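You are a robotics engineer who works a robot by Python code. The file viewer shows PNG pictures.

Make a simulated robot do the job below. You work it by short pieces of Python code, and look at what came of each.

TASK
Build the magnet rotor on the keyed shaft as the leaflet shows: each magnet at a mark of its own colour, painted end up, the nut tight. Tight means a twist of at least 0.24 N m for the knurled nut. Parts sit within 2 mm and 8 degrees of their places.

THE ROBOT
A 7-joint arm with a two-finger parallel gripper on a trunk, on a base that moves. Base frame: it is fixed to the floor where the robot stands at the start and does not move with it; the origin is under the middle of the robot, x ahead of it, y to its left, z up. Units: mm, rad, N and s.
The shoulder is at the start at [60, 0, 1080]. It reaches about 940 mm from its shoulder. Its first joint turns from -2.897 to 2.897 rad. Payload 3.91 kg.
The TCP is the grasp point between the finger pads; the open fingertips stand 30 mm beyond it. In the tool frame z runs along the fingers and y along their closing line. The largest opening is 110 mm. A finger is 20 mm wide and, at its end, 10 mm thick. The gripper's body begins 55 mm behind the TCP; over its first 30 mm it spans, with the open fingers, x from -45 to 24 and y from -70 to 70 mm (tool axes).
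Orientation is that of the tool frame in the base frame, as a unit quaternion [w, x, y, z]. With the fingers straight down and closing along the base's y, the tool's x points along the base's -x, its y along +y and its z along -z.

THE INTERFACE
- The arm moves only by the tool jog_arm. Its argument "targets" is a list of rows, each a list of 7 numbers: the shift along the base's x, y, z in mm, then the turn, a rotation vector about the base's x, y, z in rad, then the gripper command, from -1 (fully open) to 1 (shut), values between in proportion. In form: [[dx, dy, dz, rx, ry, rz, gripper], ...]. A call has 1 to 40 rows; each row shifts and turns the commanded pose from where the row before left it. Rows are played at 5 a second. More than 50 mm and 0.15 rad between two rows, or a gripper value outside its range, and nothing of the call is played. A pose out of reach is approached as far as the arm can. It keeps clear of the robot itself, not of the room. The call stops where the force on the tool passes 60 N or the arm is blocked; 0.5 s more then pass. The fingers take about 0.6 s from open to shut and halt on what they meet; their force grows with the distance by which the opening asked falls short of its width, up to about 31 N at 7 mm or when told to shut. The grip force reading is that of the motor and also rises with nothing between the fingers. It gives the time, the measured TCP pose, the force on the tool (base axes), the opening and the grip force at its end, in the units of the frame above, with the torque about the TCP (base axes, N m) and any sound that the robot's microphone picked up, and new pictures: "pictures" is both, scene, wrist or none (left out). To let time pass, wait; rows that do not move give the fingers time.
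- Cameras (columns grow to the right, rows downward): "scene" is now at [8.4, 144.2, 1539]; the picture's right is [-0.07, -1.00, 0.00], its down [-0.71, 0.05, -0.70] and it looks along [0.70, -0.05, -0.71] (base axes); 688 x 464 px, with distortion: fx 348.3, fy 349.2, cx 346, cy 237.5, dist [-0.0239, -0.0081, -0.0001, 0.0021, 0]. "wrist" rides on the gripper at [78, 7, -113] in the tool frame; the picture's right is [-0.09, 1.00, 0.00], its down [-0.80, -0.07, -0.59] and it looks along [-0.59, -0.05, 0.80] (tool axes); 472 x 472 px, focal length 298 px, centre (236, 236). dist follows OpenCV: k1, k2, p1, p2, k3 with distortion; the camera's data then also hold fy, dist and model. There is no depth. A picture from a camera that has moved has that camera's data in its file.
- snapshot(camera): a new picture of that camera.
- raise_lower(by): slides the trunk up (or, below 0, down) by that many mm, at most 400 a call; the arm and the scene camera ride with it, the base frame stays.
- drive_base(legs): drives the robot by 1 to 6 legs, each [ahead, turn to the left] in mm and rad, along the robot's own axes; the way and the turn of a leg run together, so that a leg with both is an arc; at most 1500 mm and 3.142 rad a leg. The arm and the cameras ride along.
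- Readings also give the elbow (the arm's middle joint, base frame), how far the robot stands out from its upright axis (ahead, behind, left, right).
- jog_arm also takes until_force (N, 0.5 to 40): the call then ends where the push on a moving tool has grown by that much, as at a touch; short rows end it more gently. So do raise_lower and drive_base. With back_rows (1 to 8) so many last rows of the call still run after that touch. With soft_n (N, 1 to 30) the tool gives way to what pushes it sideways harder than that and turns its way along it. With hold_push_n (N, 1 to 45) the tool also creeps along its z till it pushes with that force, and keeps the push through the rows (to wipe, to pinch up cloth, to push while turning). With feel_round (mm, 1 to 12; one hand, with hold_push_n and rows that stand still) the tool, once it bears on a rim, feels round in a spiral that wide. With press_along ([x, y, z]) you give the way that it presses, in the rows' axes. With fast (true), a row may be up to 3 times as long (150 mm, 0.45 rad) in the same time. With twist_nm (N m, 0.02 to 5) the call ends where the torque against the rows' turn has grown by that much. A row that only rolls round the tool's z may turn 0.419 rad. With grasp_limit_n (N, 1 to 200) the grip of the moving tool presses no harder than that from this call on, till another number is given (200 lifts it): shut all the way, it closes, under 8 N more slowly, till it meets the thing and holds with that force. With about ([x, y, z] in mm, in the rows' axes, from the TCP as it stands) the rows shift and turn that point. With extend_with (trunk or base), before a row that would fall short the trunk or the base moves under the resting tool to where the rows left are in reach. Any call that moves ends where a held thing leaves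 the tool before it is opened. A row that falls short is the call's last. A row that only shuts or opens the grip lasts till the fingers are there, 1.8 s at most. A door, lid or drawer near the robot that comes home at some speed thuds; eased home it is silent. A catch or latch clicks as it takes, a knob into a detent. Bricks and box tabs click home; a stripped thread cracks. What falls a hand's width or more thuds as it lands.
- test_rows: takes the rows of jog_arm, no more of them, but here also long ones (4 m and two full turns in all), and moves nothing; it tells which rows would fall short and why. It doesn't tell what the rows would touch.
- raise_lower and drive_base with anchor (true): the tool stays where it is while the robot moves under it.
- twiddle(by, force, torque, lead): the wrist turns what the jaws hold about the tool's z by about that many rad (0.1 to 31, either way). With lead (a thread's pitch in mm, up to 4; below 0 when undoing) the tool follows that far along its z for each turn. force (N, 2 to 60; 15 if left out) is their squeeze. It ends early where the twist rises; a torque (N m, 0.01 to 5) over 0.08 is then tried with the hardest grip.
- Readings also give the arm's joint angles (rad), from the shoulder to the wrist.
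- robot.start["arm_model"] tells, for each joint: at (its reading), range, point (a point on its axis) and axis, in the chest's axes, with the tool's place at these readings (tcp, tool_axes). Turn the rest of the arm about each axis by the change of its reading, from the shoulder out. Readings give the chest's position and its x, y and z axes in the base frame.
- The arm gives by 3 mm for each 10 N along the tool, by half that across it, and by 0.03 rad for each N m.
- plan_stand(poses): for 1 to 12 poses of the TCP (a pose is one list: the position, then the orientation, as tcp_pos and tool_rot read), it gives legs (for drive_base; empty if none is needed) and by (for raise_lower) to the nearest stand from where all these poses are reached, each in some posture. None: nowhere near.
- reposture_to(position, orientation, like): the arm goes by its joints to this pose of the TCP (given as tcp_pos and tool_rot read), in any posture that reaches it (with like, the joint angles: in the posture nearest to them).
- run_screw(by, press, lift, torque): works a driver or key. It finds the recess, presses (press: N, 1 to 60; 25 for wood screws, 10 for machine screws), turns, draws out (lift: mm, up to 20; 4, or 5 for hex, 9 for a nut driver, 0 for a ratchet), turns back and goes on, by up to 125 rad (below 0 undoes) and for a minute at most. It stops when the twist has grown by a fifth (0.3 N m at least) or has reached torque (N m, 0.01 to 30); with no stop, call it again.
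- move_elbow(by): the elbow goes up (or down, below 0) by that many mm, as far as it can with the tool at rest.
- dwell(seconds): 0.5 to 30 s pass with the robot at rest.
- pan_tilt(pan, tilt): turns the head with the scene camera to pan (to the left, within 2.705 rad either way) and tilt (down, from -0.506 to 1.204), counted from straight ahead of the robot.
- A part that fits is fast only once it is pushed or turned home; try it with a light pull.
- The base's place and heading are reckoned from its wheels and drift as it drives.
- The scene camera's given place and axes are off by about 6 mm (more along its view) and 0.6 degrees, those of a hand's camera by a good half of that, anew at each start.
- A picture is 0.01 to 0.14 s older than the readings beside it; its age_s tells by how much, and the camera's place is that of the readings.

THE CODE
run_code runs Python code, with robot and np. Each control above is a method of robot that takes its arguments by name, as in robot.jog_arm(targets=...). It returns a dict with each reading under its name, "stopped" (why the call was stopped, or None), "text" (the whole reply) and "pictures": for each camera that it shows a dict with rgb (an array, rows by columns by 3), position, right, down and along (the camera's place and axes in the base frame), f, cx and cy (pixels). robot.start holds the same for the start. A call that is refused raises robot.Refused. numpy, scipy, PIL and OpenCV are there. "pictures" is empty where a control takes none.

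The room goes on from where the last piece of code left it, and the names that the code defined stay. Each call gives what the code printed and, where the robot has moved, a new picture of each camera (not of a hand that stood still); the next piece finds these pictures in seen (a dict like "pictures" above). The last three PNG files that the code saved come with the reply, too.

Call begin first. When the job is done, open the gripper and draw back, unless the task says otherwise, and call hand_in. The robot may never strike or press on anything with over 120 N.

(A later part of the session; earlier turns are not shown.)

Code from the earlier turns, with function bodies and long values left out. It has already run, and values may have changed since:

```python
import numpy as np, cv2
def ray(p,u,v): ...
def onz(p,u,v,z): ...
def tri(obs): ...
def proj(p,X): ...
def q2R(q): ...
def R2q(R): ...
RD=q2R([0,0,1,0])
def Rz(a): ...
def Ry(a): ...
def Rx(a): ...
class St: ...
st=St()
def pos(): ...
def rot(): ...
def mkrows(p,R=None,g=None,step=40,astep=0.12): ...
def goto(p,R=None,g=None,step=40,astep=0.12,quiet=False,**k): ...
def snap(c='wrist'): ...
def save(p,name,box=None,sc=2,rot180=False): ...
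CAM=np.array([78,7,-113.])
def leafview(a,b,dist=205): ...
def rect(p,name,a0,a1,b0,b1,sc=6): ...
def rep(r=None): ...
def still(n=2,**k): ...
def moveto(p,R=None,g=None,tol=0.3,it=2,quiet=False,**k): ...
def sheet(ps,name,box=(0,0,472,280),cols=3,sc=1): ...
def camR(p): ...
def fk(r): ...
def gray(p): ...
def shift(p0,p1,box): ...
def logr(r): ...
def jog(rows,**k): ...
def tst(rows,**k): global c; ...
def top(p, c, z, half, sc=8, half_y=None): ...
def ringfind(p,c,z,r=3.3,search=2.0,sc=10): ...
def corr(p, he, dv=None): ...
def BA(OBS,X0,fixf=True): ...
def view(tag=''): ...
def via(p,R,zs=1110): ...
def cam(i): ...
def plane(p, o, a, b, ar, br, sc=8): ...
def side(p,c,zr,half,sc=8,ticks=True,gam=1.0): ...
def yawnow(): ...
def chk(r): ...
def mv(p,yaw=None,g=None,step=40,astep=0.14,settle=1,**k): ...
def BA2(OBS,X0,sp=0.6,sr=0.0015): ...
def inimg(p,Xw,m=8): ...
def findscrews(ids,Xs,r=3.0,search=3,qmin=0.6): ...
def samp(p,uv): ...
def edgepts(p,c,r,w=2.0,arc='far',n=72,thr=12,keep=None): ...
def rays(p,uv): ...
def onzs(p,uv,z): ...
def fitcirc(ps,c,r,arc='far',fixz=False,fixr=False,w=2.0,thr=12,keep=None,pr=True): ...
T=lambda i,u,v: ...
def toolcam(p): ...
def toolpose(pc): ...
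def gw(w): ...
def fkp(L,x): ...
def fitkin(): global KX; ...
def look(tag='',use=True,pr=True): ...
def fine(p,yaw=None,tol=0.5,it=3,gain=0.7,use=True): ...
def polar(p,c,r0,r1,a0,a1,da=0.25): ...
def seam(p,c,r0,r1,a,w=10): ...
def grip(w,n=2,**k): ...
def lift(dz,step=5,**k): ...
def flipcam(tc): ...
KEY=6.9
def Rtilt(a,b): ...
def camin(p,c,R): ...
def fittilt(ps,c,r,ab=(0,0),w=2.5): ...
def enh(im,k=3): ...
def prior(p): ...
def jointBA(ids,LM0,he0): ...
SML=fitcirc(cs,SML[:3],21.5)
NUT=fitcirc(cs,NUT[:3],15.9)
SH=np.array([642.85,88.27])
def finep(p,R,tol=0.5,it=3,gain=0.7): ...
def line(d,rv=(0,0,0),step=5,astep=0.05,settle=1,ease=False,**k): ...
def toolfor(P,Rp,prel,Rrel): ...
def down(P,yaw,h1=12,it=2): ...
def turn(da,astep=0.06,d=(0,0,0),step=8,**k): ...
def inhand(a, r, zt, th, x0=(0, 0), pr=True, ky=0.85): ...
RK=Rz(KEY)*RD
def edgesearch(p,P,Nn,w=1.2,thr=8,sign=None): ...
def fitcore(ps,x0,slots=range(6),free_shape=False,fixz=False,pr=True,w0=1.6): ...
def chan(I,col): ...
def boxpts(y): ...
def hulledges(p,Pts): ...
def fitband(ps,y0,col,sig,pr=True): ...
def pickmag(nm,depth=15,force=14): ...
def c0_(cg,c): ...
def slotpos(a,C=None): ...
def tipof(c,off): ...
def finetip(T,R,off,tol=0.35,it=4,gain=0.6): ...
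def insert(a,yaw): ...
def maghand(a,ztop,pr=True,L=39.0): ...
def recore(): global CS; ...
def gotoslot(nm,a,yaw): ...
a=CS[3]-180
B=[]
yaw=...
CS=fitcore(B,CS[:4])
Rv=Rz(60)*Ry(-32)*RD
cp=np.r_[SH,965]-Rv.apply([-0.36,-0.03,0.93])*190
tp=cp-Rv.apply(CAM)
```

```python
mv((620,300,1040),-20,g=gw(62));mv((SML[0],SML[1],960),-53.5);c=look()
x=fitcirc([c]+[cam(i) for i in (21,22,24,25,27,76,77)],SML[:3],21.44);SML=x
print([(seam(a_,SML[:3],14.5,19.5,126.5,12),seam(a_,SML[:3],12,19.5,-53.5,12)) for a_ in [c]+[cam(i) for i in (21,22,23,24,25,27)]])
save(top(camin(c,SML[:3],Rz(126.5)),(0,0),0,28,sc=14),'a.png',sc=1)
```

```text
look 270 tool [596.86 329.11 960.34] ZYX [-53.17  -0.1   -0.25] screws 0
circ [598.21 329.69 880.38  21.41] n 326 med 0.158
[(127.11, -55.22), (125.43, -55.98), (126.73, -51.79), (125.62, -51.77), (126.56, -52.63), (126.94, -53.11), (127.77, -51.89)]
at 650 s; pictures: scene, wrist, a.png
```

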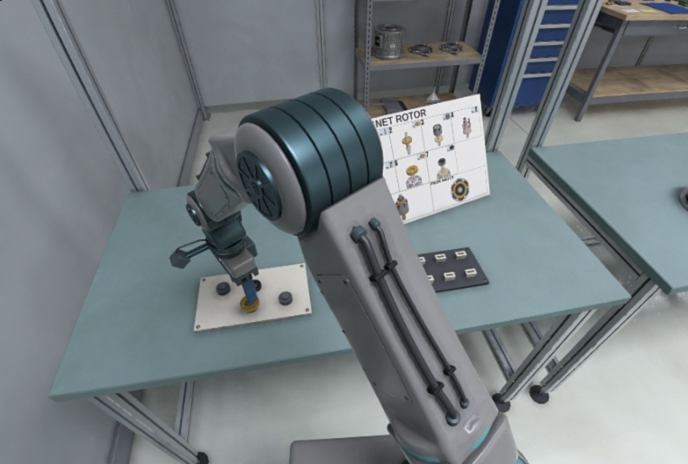

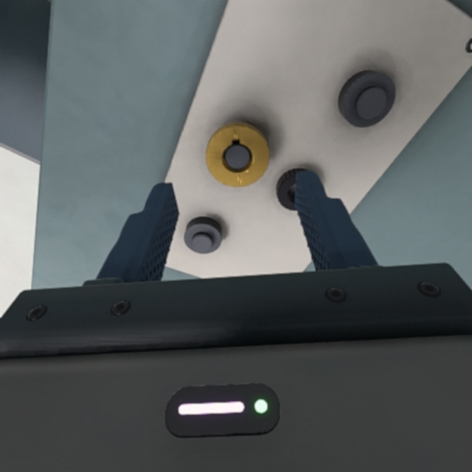

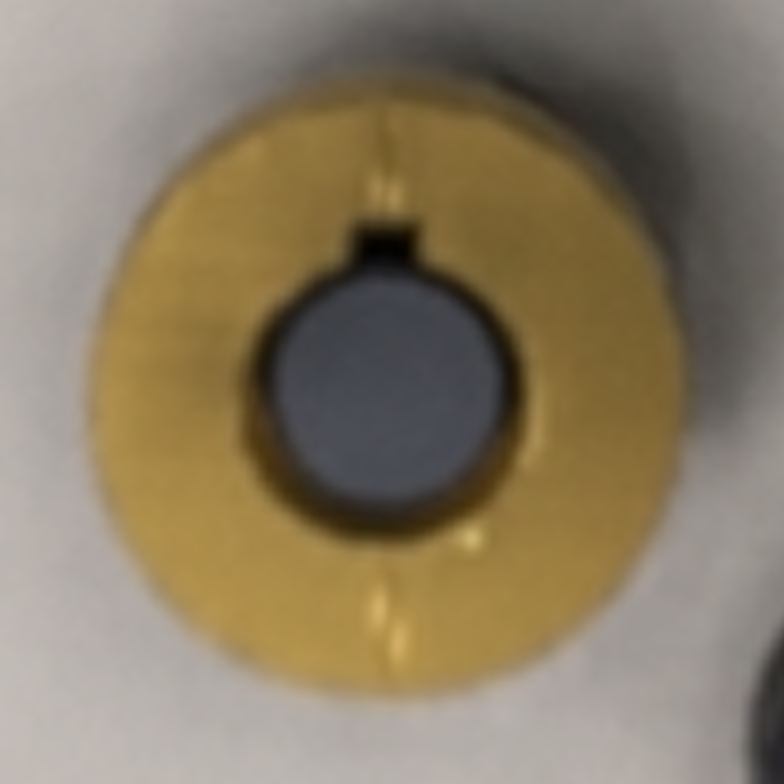

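```python
grip(58,2)
c=down((SML[0],SML[1],897.5),-53.2,h1=18)
x=inhand(c,21.42,c['t'][2]-880,8)
grip(48,2);r=jog([[0]*6+[1]]*6,grasp_limit_n=16);rep();cg=look()
zt=(cg['t'][2]+c['t'][2])/2-880
chk(line([0,0,22],step=2.5,ease=True));rep();c1=look()
chk(turn(KEY+53.2,astep=0.07));rep();c2=look()
for a_ in (cg,c1,c2):
    x=inhand(a_,21.42,zt,8);hc=flipcam(toolcam(a_));print(seam(hc,x[:3],14.5,19.5,180,12),seam(hc,x[:3],12,19.5,0,12))
sheet([top(flipcam(toolcam(a_)),(0,0),-zt,26,sc=9) for a_ in (cg,c1,c2)],'a.png',cols=3)
```

```text
fine 273 tool [599.68 328.09 915.68] err [ 1.47 -1.6   0.18] ZYX [-53.22  -0.03   0.35] its 2
fine 276 tool [599.95 328.65 897.72] err [ 1.74 -1.05  0.22] ZYX [-53.25   0.24  -0.14] its 2
inhand [ -1.41  -0.39 -17.08] tilt -0.82 med 0.045 39 33
t 657.8 pos [599.3, 329.5, 898.0] eul [-53.23   0.36   0.05] F [0.9, -0.8, 0.8] T [-0.02, 0.01, -0.01] w 41.2 gf 15.4 stop None {'mean force': [0.24, -0.29, 0.1]}
look 277 tool [598.14 329.69 897.93] ZYX [-53.2    0.25  -0.24] screws 0
t 660.5 pos [599.6, 328.8, 920.4] eul [-53.23   0.36   0.05] F [0.0, -0.5, -0.7] T [0.0, 0.02, -0.01] w 41.2 gf 15.0 stop None {}
look 278 tool [599.77 328.43 919.46] ZYX [-53.24   0.18  -0.2 ] screws 0
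t 664.7 pos [599.2, 328.0, 920.3] eul [ 6.88 -0.24 -0.1 ] F [0.3, -0.5, -0.8] T [-0.01, 0.01, 0.01] w 41.2 gf 15.4 stop None {}
look 279 tool [598.88 328.4  920.39] ZYX [ 6.91 -0.22 -0.16] screws 2
inhand [ -1.11   0.15 -17.81] tilt -1.04 med 0.059 39 33
180.41 -0.5
inhand [ -1.17   0.16 -17.83] tilt -1.34 med 0.053 39 33
180.15 -0.53
inhand [ -0.47   0.17 -19.77] tilt -5.43 med 0.076 39 33
180.87 -0.69
at 665 s; pictures: scene, wrist, a.png
```

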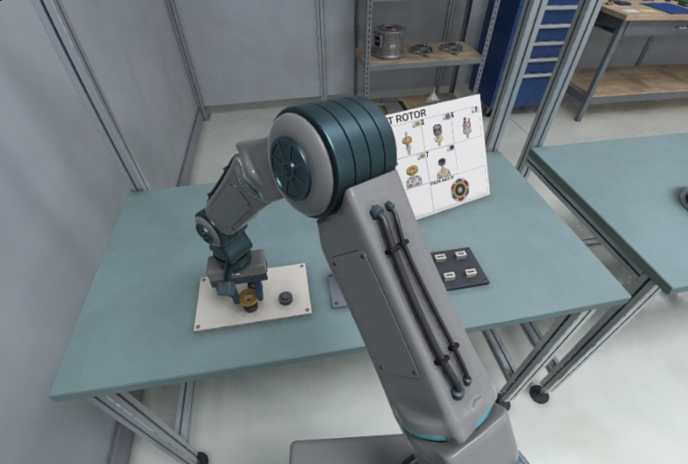

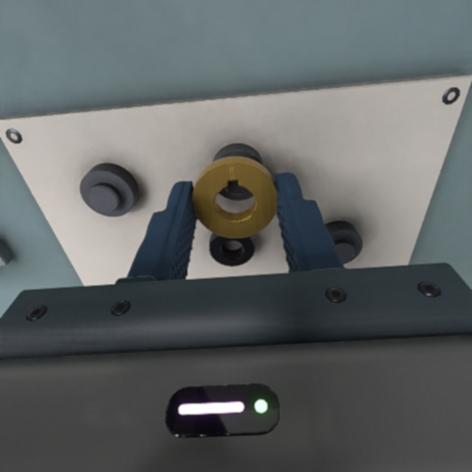

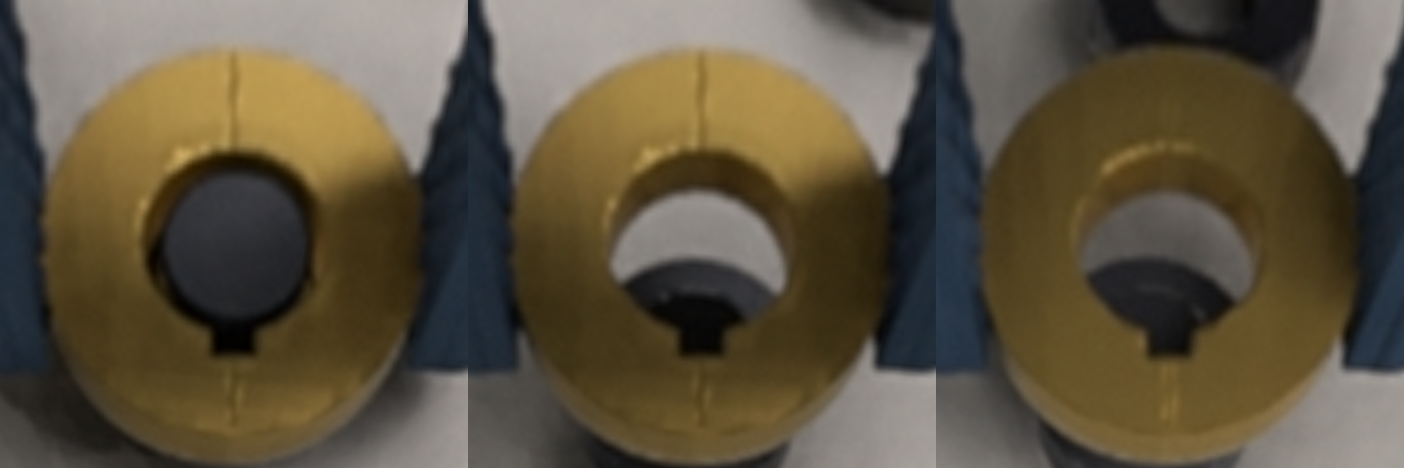

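```python
chk(line([0,0,113],step=7,ease=True));c=look();inhand(c,21.42,zt,8,x0=(-1,0))
offr=np.array([-1.1,0.15,-zt-8])
chk(line(np.r_[SH,1006]-tipof(c,offr),step=9,ease=True));c=finetip(np.r_[SH,1000],RK,offr,it=2,tol=0.6)
chk(line([0,0,-29],step=3,until_force=3));c=finetip(np.r_[SH,970],RK,offr,it=4,tol=0.4);ca=c
r=line([0,0,983.8-c['t'][2]],step=0.8,until_force=3);rep();c=look();print(tipof(c,offr))
ims=[cv2.resize(a_['rgb'][120:280,166:306],None,fx=5,fy=5,interpolation=cv2.INTER_CUBIC) for a_ in (ca,c)]
sheet([(255*(i/255.)**.7).astype(np.uint8) for i in ims],'a.png',cols=2)
```

```text
look 280 tool [ 597.92  329.13 1031.37] ZYX [ 6.89 -0.15 -0.13] screws 6
inhand [ -0.71   0.12 -17.86] tilt 1.09 med 0.05 39 33
finetip 282 err [ 0.22 -0.47  0.23] ZYX [ 6.86 -0.18 -0.15] its 1
finetip 287 err [-0.53 -0.26 -0.43] ZYX [ 6.86 -0.18 -0.15] its 4
t 684.4 pos [644.0, 88.2, 984.2] eul [ 6.88 -0.23  0.01] F [0.6, 1.3, -0.6] T [0.06, 0.01, 0.04] w 41.2 gf 15.3 stop None {}
look 288 tool [643.28  87.67 984.32] ZYX [ 6.84 -0.14 -0.1 ] screws 5
[642.24  87.65 958.5 ]
at 684 s; pictures: scene, wrist, a.png
```

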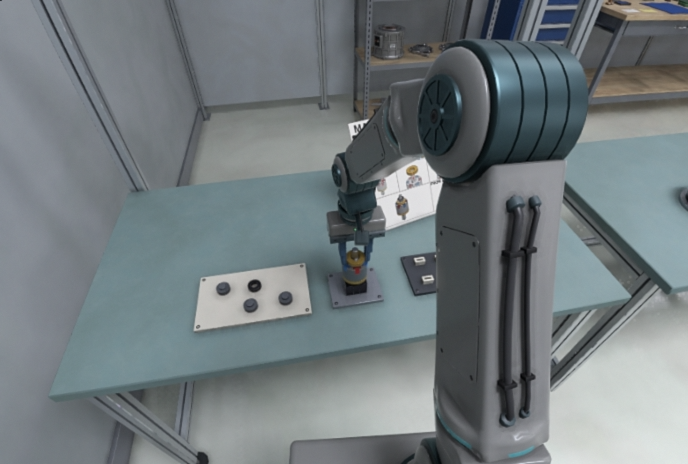

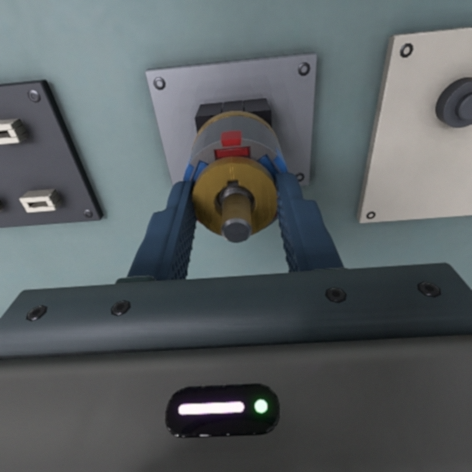

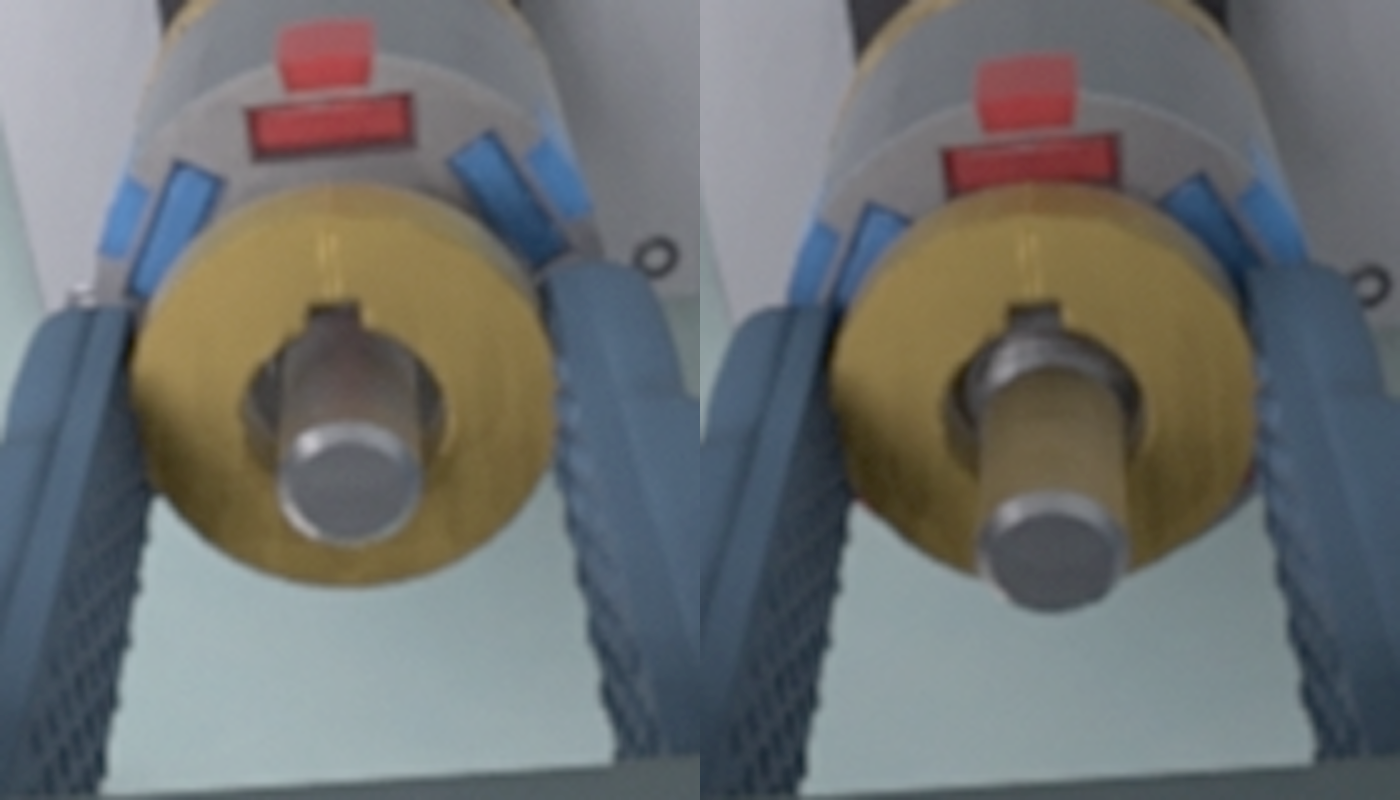

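```python
r=line([0.3,0.5,-0.6],step=0.5,until_force=3);rep()
grip(46,3);grip(66,2);rep()
chk(line([0,0,45],step=10,ease=True));B=[look()]
for p_,yaw in (((680,92,1028),7),((650,110,1028),80),((650,70,1028),-60)):
    mv(p_,yaw,g=gw(90));B.append(look(pr=False))
RG=fitcirc(B,(*SH,961),21.42,w=2.5)
print([(seam(a_,RG[:3],14.5,19.5,187,12)) for a_ in B])
sheet([top(b,SH,961,33,sc=7) for b in B],'a.png',cols=2)
```

```text
t 685.2 pos [644.0, 88.2, 984.2] eul [ 6.88 -0.23  0.01] F [0.6, 0.0, -0.6] T [0.01, 0.03, 0.04] w 41.2 gf 15.0 stop None {}
t 687.0 pos [644.1, 88.4, 984.0] eul [ 6.88 -0.23  0.01] F [0.1, 0.0, 0.3] T [0.02, -0.04, 0.03] w 65.8 gf 0.1 stop None {'mean force': [-0.16, -0.21, 0.13]}
look 289 tool [ 643.46   88.67 1027.79] ZYX [ 6.86 -0.18 -0.15] screws 6
circ [643.31  88.69 960.25  21.62] n 155 med 0.134
[186.96, 186.75, 186.45, 187.94]
at 696 s; pictures: scene, wrist, a.png
```

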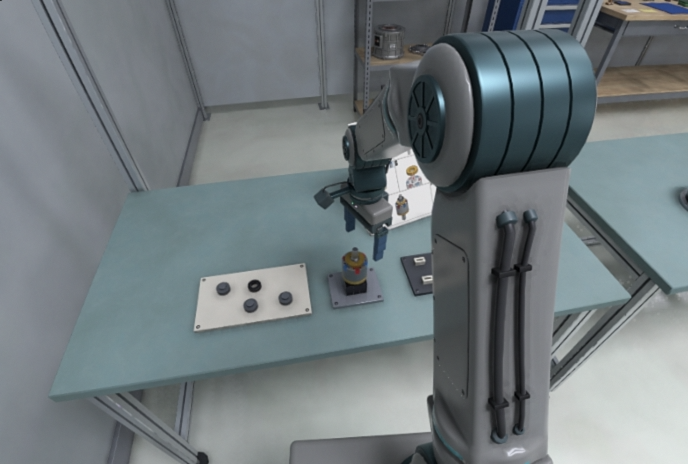

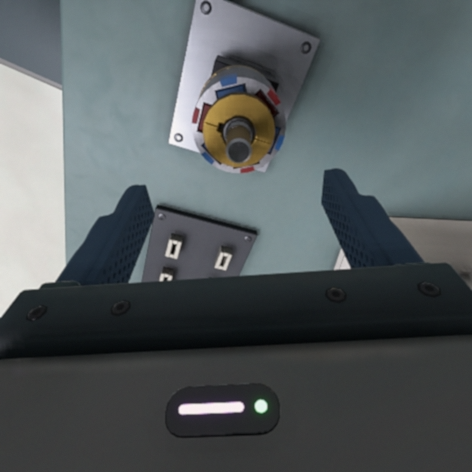

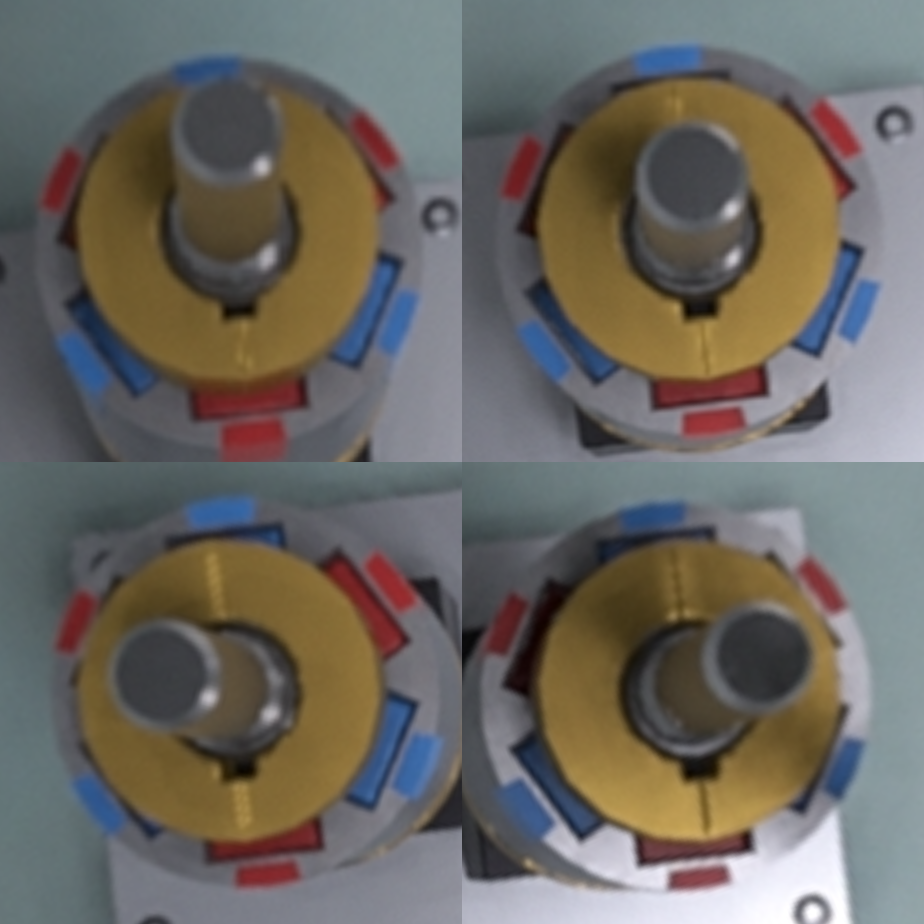

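```python
mv((650,300,1030),7,g=gw(60));B=[]
for p_,yaw in (((700,332,930),7),((650,328,925),7),((655,335,925),70),((655,325,925),-50)):
    mv(p_,yaw);B.append(look(pr=False))
NUT=fitcirc(B,NUT[:3],15.8,thr=5)
fitcirc(B,(NUT[0],NUT[1],860),15.8,arc='near',fixr=True,thr=5)
g_=lambda i:(255*(i/255.)**.5).astype(np.uint8)
sheet([g_(top(b,NUT[:2],871.5,24,sc=11)) for b in B],'a.png',cols=2)
sheet([side(cam(i),SH,(945,998),16,sc=11,gam=.7) for i in (1,3,151,175)],'b.png',cols=4)
```

```text
circ [653.95 327.7  870.52  15.83] n 150 med 0.07
circ [654.02 327.59 860.4   15.8 ] n 113 med 0.051
at 706 s; pictures: scene, wrist, a.png, b.png
```

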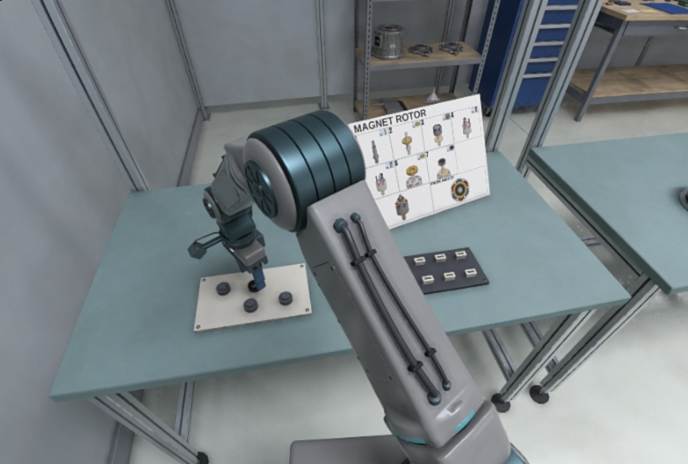

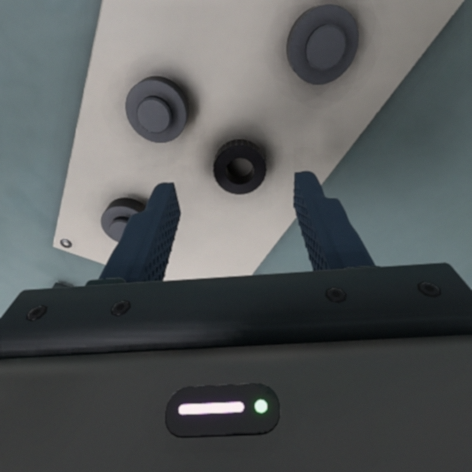

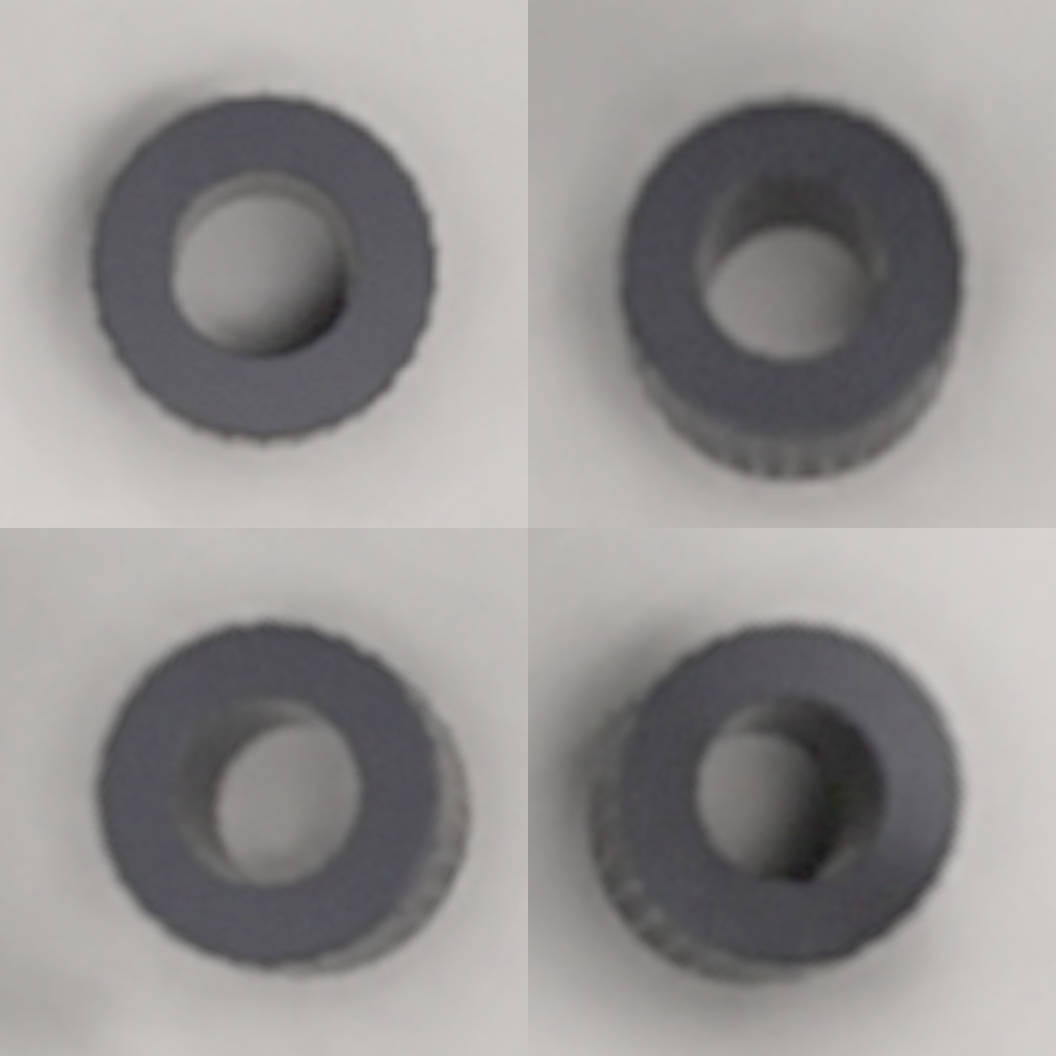

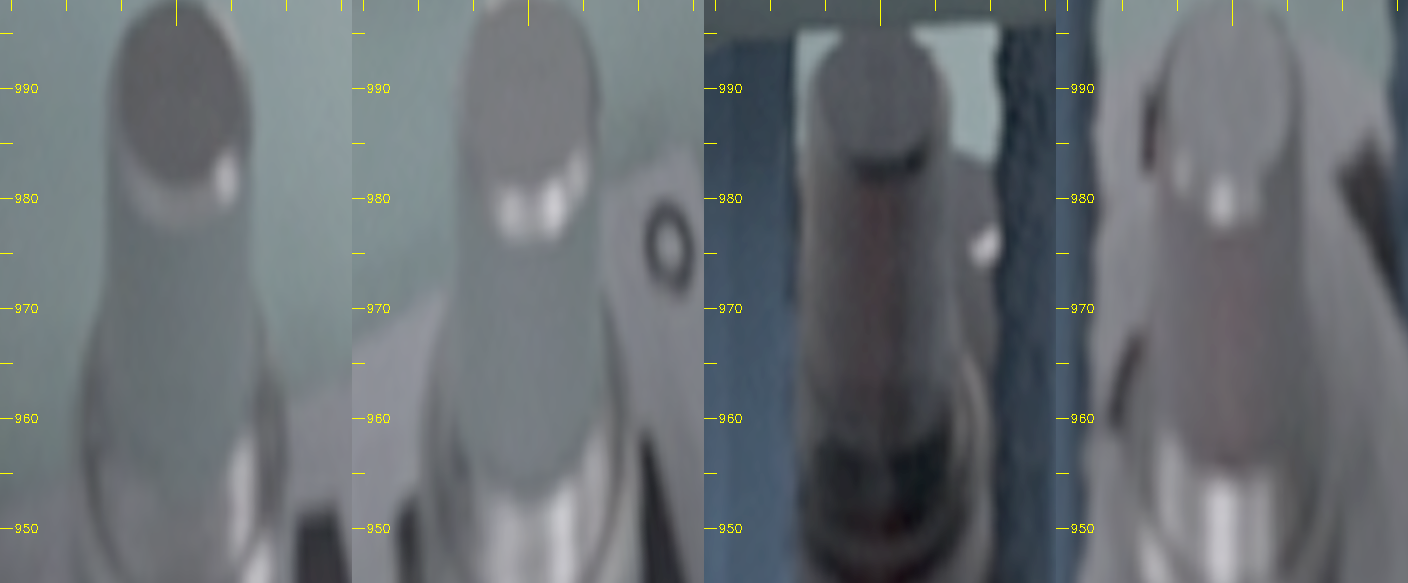

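```python
NUT=np.array([653.9,327.7,871,15.8])
mv((NUT[0],NUT[1],915),KEY,g=gw(48))
c=finep((NUT[0],NUT[1],897),RK,it=3)
r=line([NUT[0]-c['t'][0],NUT[1]-c['t'][1],-9],step=0.7,until_force=2);rep();c=look()
hc=flipcam(toolcam(c));fitcirc([hc],(0,0,-19.3),15.7,fixz=True,fixr=True,thr=5)
grip(37,2);r=jog([[0]*6+[1]]*6,grasp_limit_n=15);rep();cg=look()
chk(line([0,0,15],step=2,ease=True));rep();c1=look()
zt=cg['t'][2]-871
for a_ in (cg,c1): x=inhand(a_,15.7,zt,11)
sheet([g_(top(flipcam(toolcam(a_)),(0,0),-zt,26,sc=9)) for a_ in (c,cg,c1)],'a.png',cols=3)
```

```text
fine 300 tool [654.57 327.96 897.69] err [0.67 0.26 0.69] ZYX [ 7.18 -0.15  0.21] its 3
t 712.9 pos [652.4, 326.1, 889.5] eul [ 7.11 -0.11  0.12] F [0.1, 0.0, 1.0] T [-0.04, 0.02, -0.04] w 47.4 gf 0.1 stop stopped in row 13: the force on the tool changed by as much as was asked; the commanded pose now lies on the row's line, as far along as the tool got {'stopped in row 13': "the force on the tool changed by as much as was asked; the commanded pose now lies on the row's line, as far along as the tool got"}
look 301 tool [652.81 326.82 889.77] ZYX [ 7.22 -0.1   0.14] screws 1
circ [  1.58   0.78 -19.3   15.7 ] n 38 med 0.047
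t 715.3 pos [654.3, 328.1, 889.9] eul [ 7.22 -0.11  0.01] F [0.0, -0.3, 1.4] T [0.01, 0.02, -0.01] w 31.1 gf 13.2 stop None {'mean force': [-0.06, -0.27, 0.49]}
look 302 tool [653.73 327.34 889.97] ZYX [ 7.21 -0.11 -0.05] screws 1
t 717.9 pos [652.0, 328.6, 904.0] eul [ 7.22 -0.11  0.01] F [-0.1, -0.2, -1.0] T [0.01, 0.0, -0.01] w 31.1 gf 13.1 stop None {}
look 303 tool [652.85 328.54 904.73] ZYX [ 7.2  -0.08  0.04] screws 2
inhand [  0.78   0.03 -18.99] tilt 2.67 med 0.042 39 33
inhand [  0.71   0.06 -18.99] tilt 2.48 med 0.049 39 33
at 718 s; pictures: scene, wrist, a.png
```

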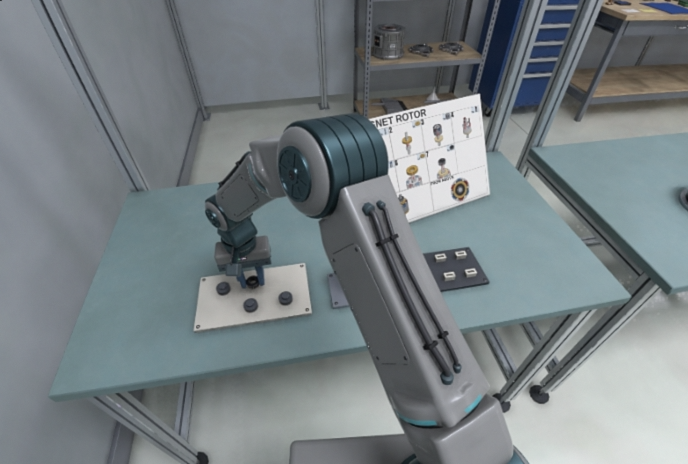

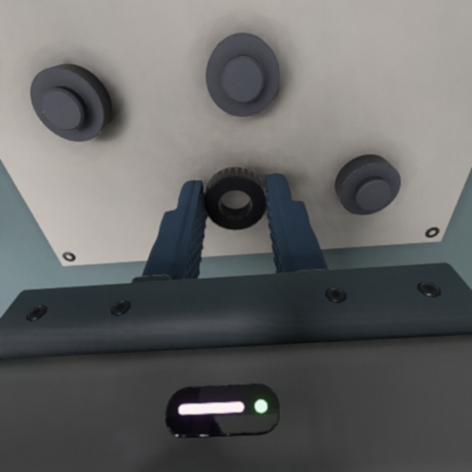

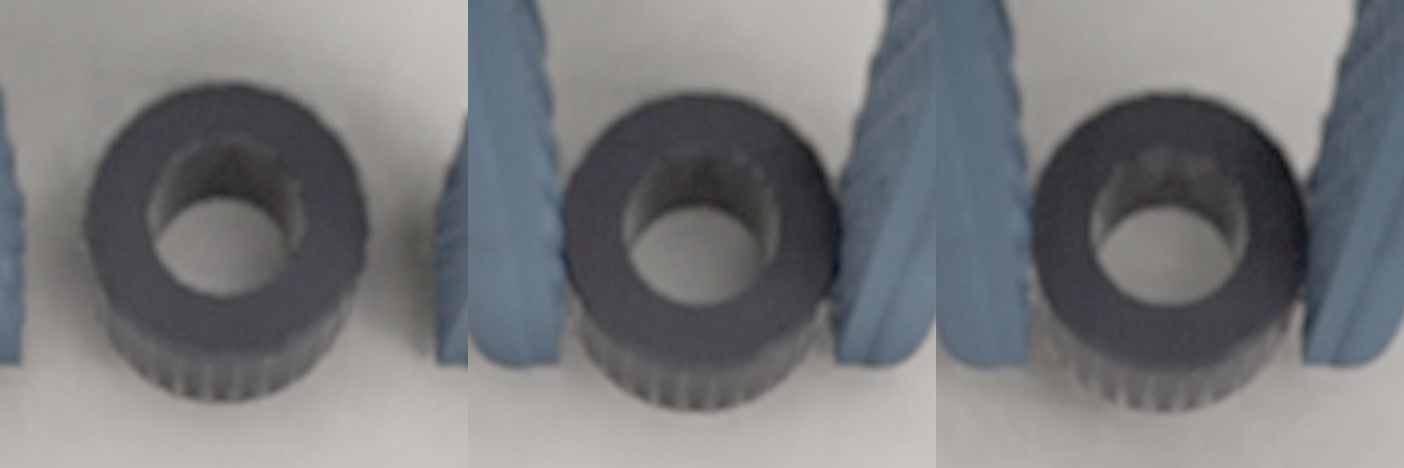

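```python
offn=np.array([0.5,0.05,-30])
chk(line([0,0,130],step=7,ease=True));c=look();inhand(c,15.7,zt,10)
chk(line(np.r_[SH,1005]-tipof(c,offn),step=9,ease=True));c=finetip(np.r_[SH,997],RK,offn,it=2,tol=0.5)
chk(line([0,0,-19],step=2,until_force=3));c=look();print(tipof(c,offn))
# wind the wrist back while the nut is loose on the plain end
chk(turn(120,astep=0.08));c=finetip(np.r_[SH,975],Rz(KEY+120)*RD,offn,it=4,tol=0.35);ca=c
r=line([0,0,-15],step=0.7,until_force=3);rep();still(3);rep();c=look();print(tipof(c,offn),st.r['joint angles'])
ims=[cv2.resize(a_['rgb'][120:280,166:306],None,fx=5,fy=5,interpolation=cv2.INTER_CUBIC) for a_ in (ca,c)]
sheet([(255*(i/255.)**.6).astype(np.uint8) for i in ims],'a.png',cols=2)
```

```text
look 304 tool [ 653.83  328.22 1035.  ] ZYX [ 7.23 -0.12  0.04] screws 4
inhand [  0.18   0.07 -18.96] tilt -0.27 med 0.044 39 33
finetip 307 err [-0.71  0.85  0.4 ] ZYX [ 6.72 -0.15  0.02] its 2
look 308 tool [ 641.34   88.98 1008.99] ZYX [ 6.72 -0.06  0.03] screws 5
[641.86  89.1  978.99]
finetip 313 err [ 0.96 -0.25 -0.97] ZYX [126.94  -0.1   -0.32] its 4
t 744.7 pos [643.2, 87.6, 997.0] eul [127.18  -0.05   0.1 ] F [0.3, 0.6, -0.2] T [-0.06, 0.02, -0.01] w 31.1 gf 12.9 stop stopped in row 12: the force on the tool changed by as much as was asked; the commanded pose now lies on the row's line, as far along as the tool got {'stopped in row 12': "the force on the tool changed by as much as was asked; the commanded pose now lies on the row's line, as far along as the tool got"}
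t 745.4 pos [643.2, 87.6, 997.0] eul [127.18  -0.05   0.1 ] F [-0.4, 1.1, 0.3] T [-0.07, 0.04, 0.01] w 31.1 gf 13.1 stop None {'mean force': [0.13, 0.21, 0.51]}
look 314 tool [643.24  87.64 996.87] ZYX [126.97  -0.04  -0.16] screws 5
[642.95  88.07 966.87] [0.38, 0.497, 0.723, 1.943, -0.429, 0.857, -1.649]
at 745 s; pictures: scene, wrist, a.png
```

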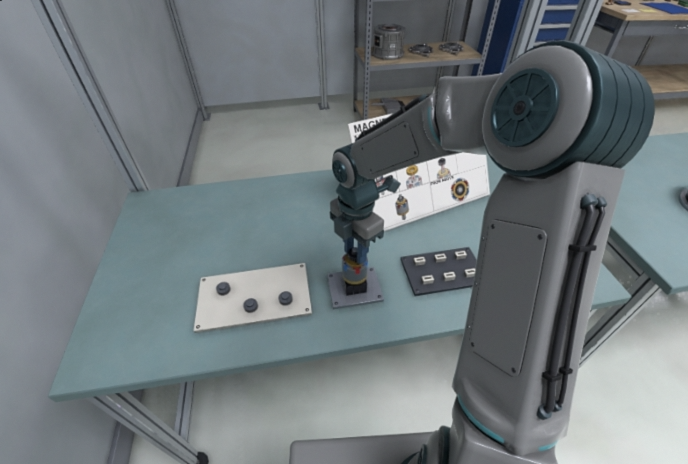

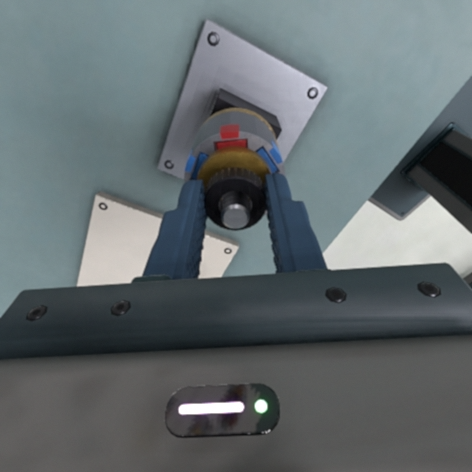

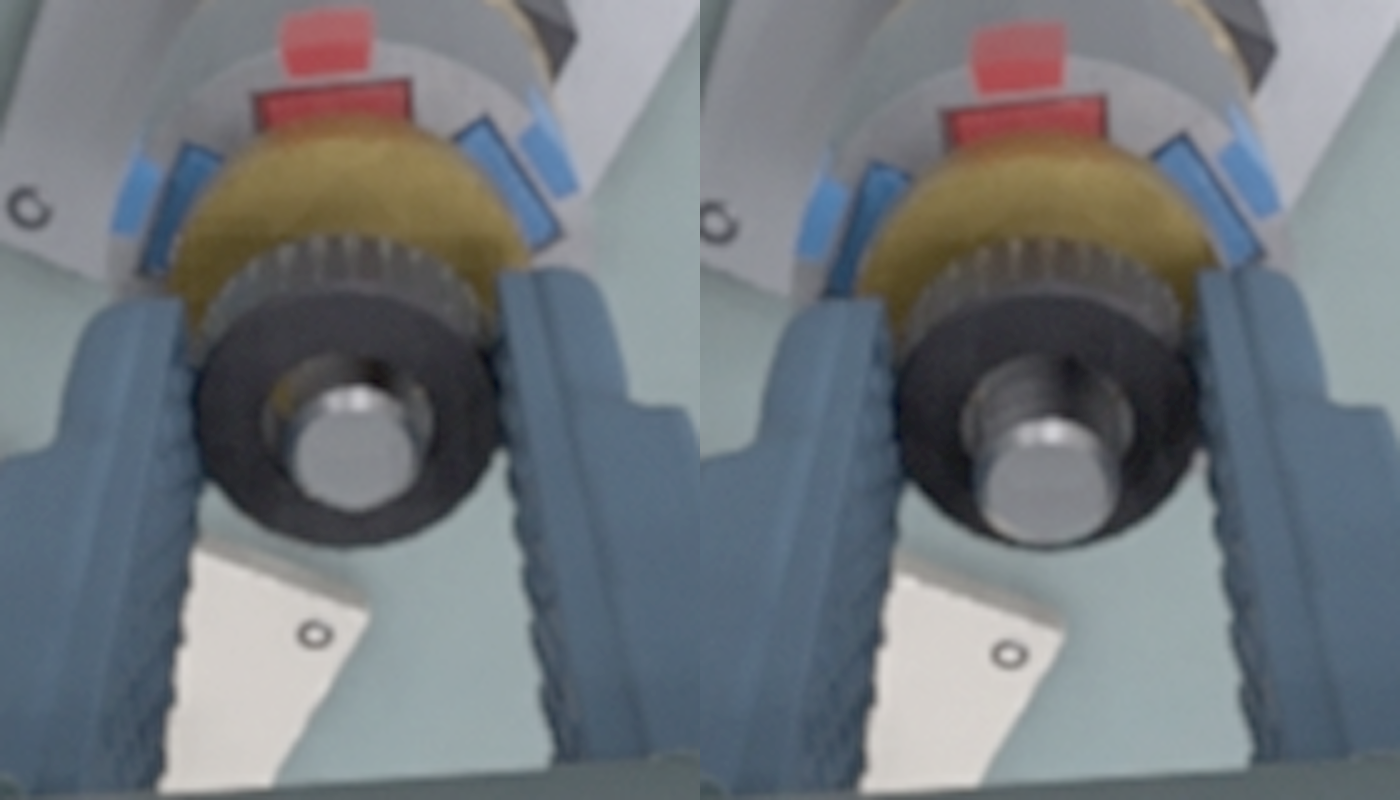

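```python
def spin(deg,astep=0.12,lead=0,**k):
    n=int(np.ceil(abs(np.radians(deg))/astep));da=np.radians(deg)/n
    r=jog([[0,0,lead*da/(2*np.pi),0,0,da,st.g]]*n+[[0]*6+[st.g]],**k);st.yaw+=deg;yawnow();return r
offn=np.array([0.35,0.05,-30])
for k in range(3):
    ab=tipof(c,offn)-c['t'];ab[2]=0
    r=spin(-80,hold_push_n=3,twist_nm=0.15,about=[float(v) for v in ab]);rep();c=look();print(tipof(c,offn),st.r['joint angles'][6])
    if r['stopped']: break
save(g_(c['rgb']),'a.png',box=(156,110,316,280),sc=5)
```

```text
t 748.3 pos [642.8, 87.7, 996.7] eul [46.77  0.11 -0.05] F [-2.9, -0.6, 4.7] T [0.0, 0.09, 0.05] w 31.1 gf 12.8 stop None {}
look 315 tool [643.03  87.73 996.61] ZYX [46.76  0.16  0.12] screws 4
[643.12  88.   966.61] -0.435
t 751.2 pos [643.0, 88.8, 995.9] eul [-33.13   0.07  -0.22] F [-0.6, 0.0, 2.5] T [-0.01, 0.01, 0.03] w 30.3 gf 15.1 stop None {}
look 316 tool [643.19  88.05 996.34] ZYX [-33.11  -0.12  -0.09] screws 4
[643.54  87.83 966.34] 0.803
t 754.1 pos [643.0, 88.7, 995.6] eul [-113.51    0.1    -0.06] F [-0.1, 0.6, 2.1] T [-0.03, 0.01, 0.06] w 30.3 gf 15.1 stop None {}
look 317 tool [642.88  88.08 996.01] ZYX [-113.49   -0.11   -0.09] screws 4
[642.72  87.71 966.01] 2.049
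at 754 s; pictures: scene, wrist, a.png
```

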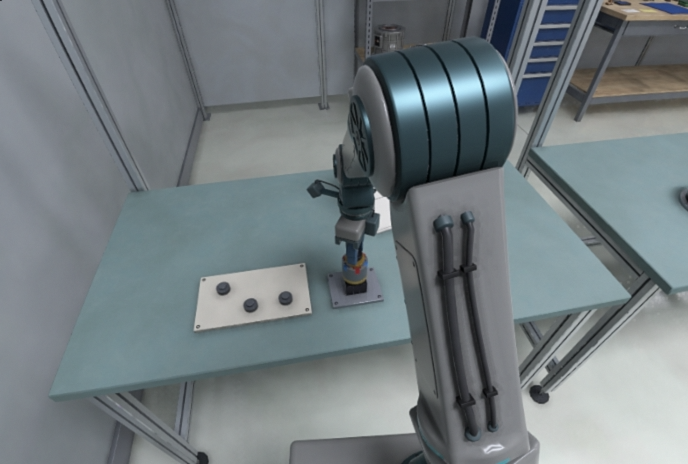

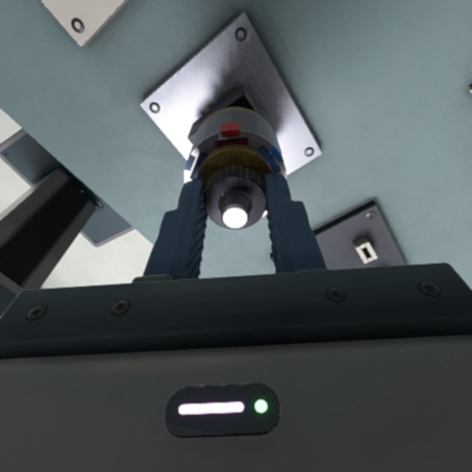

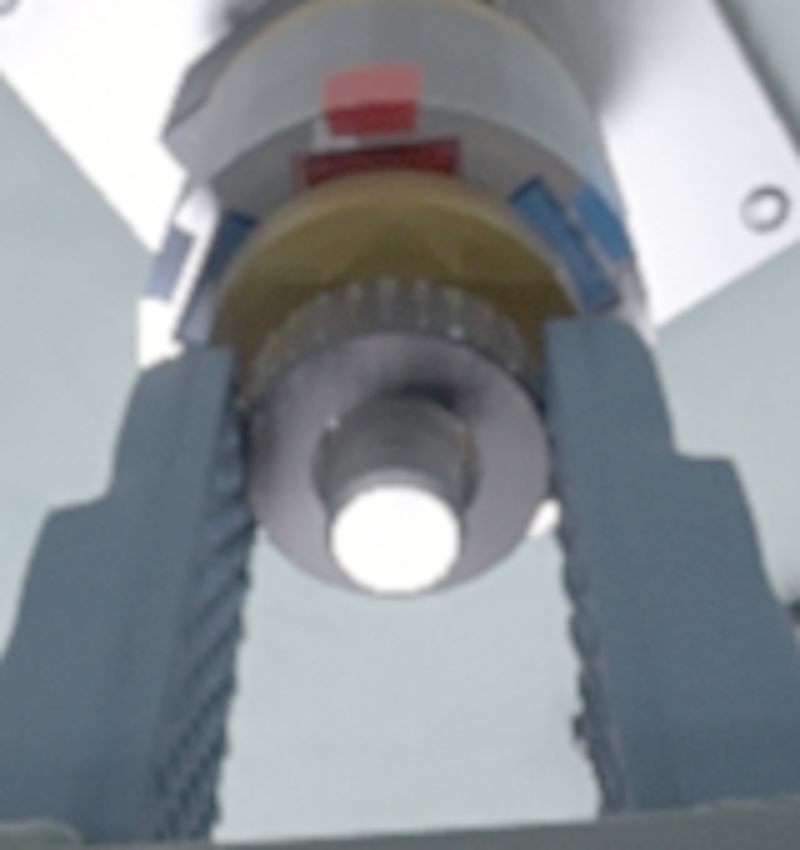

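```python
def nutz(c):
    x=fitcirc([c],(*SH,st.nz),15.7,fixr=True,thr=5,keep=lambda d:abs(d@c['R'].apply([0,1,0]))<0.8,pr=False);return x
def stroke(ztool,deg=240,tw=0.12,force=15,y0=127):
    grip(41,2)
    r=spin(y0-yawnow(),astep=0.3);chk(r)
    c=finep(np.r_[SH,ztool],Rz(y0)*RD,it=3,tol=0.45)
    r=jog([[0]*6+[1]]*4,grasp_limit_n=force);c0=look(pr=False);print(' grip F',r['force'],'w',r['gripper_width'],c0['t'])
    r=spin(-deg,astep=0.15,hold_push_n=2,twist_nm=tw);rep();c=look();print(' advance',c0['t'][2]-c['t'][2],'turned',y0-yawnow())
    return r,c0,c
z=997.0
for k in range(3):
    r,c0,c=stroke(z);z-=0.97
    if r['stopped']: break
save(g_(c['rgb']),'a.png',box=(156,110,316,280),sc=5)
```

```text
fine 321 tool [642.61  88.48 996.38] err [-0.24  0.21 -0.62] ZYX [127.32  -0.12   0.15] its 3
 grip F [0.6, 0.1, -0.5] w 30.3 [642.68  88.75 996.77]
t 767.6 pos [643.3, 88.7, 996.5] eul [-112.84    0.03   -0.16] F [0.6, -0.9, 1.9] T [-0.02, 0.01, 0.03] w 30.5 gf 15.3 stop None {}
look 323 tool [642.68  87.57 995.91] ZYX [-112.83   -0.15    0.06] screws 4
 advance 0.8610813480239585 turned 239.8424170476453
fine 327 tool [642.34  89.42 996.23] err [-0.51  1.15  0.2 ] ZYX [126.87   0.23   0.08] its 3
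 grip F [2.7, 0.1, 1.0] w 30.7 [642.42  88.69 996.27]
t 781.0 pos [642.4, 88.1, 995.0] eul [-112.91    0.     -0.  ] F [-0.4, -0.8, 2.8] T [-0.02, 0.02, 0.01] w 30.7 gf 14.6 stop None {}
look 329 tool [642.6   88.01 995.14] ZYX [-112.84    0.02    0.04] screws 4
 advance 1.1258361938404278 turned 239.90570804453967
fine 333 tool [642.71  87.7  995.17] err [-0.14 -0.57  0.11] ZYX [126.97  -0.12  -0.04] its 3
 grip F [-0.1, 0.2, 0.7] w 30.4 [643.    88.06 995.2 ]
t 794.8 pos [642.9, 88.6, 993.5] eul [-113.26    0.     -0.  ] F [0.6, 2.3, 3.0] T [0.09, -0.04, 0.03] w 30.4 gf 15.3 stop None {}
look 335 tool [642.66  88.25 994.23] ZYX [-113.16    0.03   -0.01] screws 4
 advance 0.9682367083821646 turned 240.25559523037248
at 795 s; pictures: scene, wrist, a.png
```

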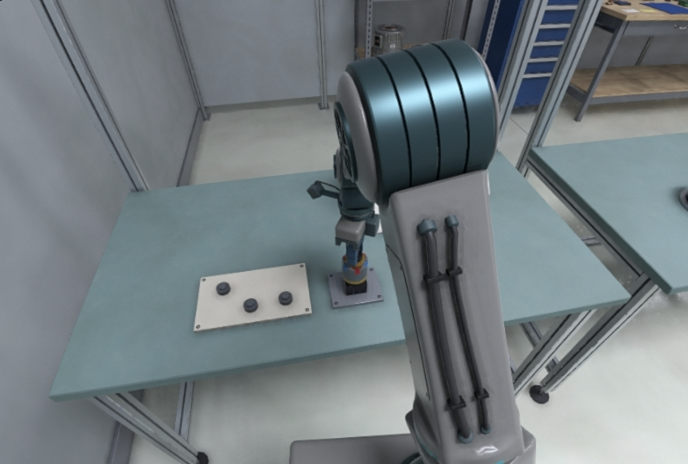

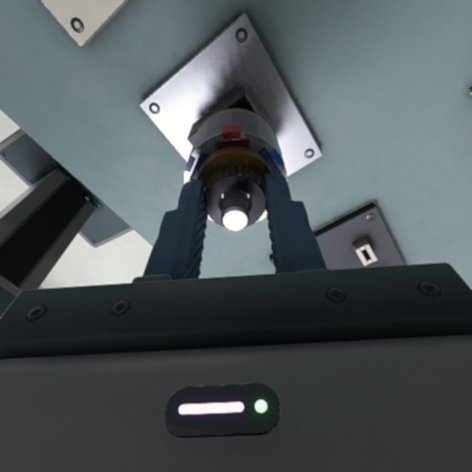

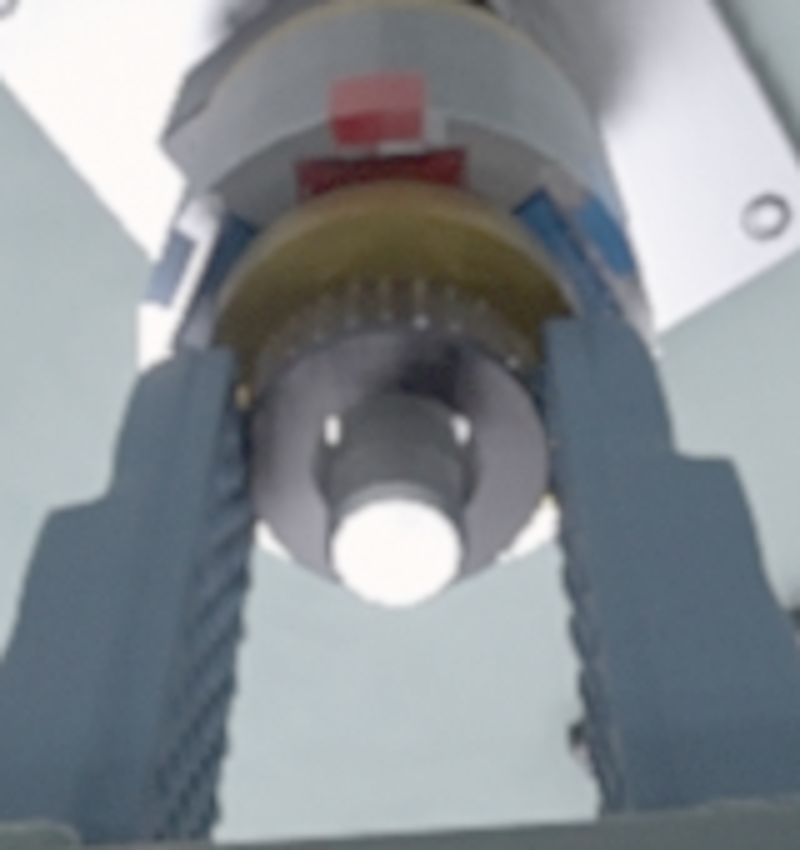

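```python
for z in (994.3,993.4,992.9):
    r,c0,c=stroke(z)
    if r['stopped']: break
save(g_(c['rgb']),'a.png',box=(156,110,316,280),sc=5);print(st.r['joint angles'])
```

```text
fine 339 tool [642.57  88.27 994.02] err [-0.28 -0.   -0.28] ZYX [127.3   -0.13   0.05] its 3
 grip F [0.2, 0.0, -0.1] w 30.3 [642.77  88.12 993.79]
t 808.5 pos [642.3, 88.8, 993.4] eul [-113.16   -0.03   -0.25] F [0.0, 0.9, 3.2] T [0.07, 0.02, 0.04] w 30.3 gf 15.0 stop None {}
look 341 tool [642.62  88.03 992.7 ] ZYX [-113.06   -0.24    0.12] screws 4
 advance 1.0865154604405234 turned 240.1601855750126
fine 345 tool [643.3   87.92 993.6 ] err [ 0.45 -0.35  0.2 ] ZYX [127.05  -0.22  -0.01] its 3
 grip F [-0.2, -0.2, 0.5] w 30.5 [643.12  87.86 993.53]
t 822.1 pos [643.1, 87.6, 994.0] eul [-110.52    0.03   -0.16] F [0.0, -0.3, 0.9] T [0.09, -0.02, -0.05] w 30.5 gf 15.1 stop stopped in row 29: the torque grew by the amount asked; the commanded pose is now the measured one {'stopped in row 29': 'the torque grew by the amount asked; the commanded pose is now the measured one'}
look 347 tool [643.07  88.51 992.72] ZYX [-110.53   -0.2    -0.06] screws 4
 advance 0.8127295197380136 turned 237.52278958452052
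[-0.504, 0.435, -0.377, 1.944, 0.213, 0.805, 1.937]
at 822 s; pictures: scene, wrist, a.png
```

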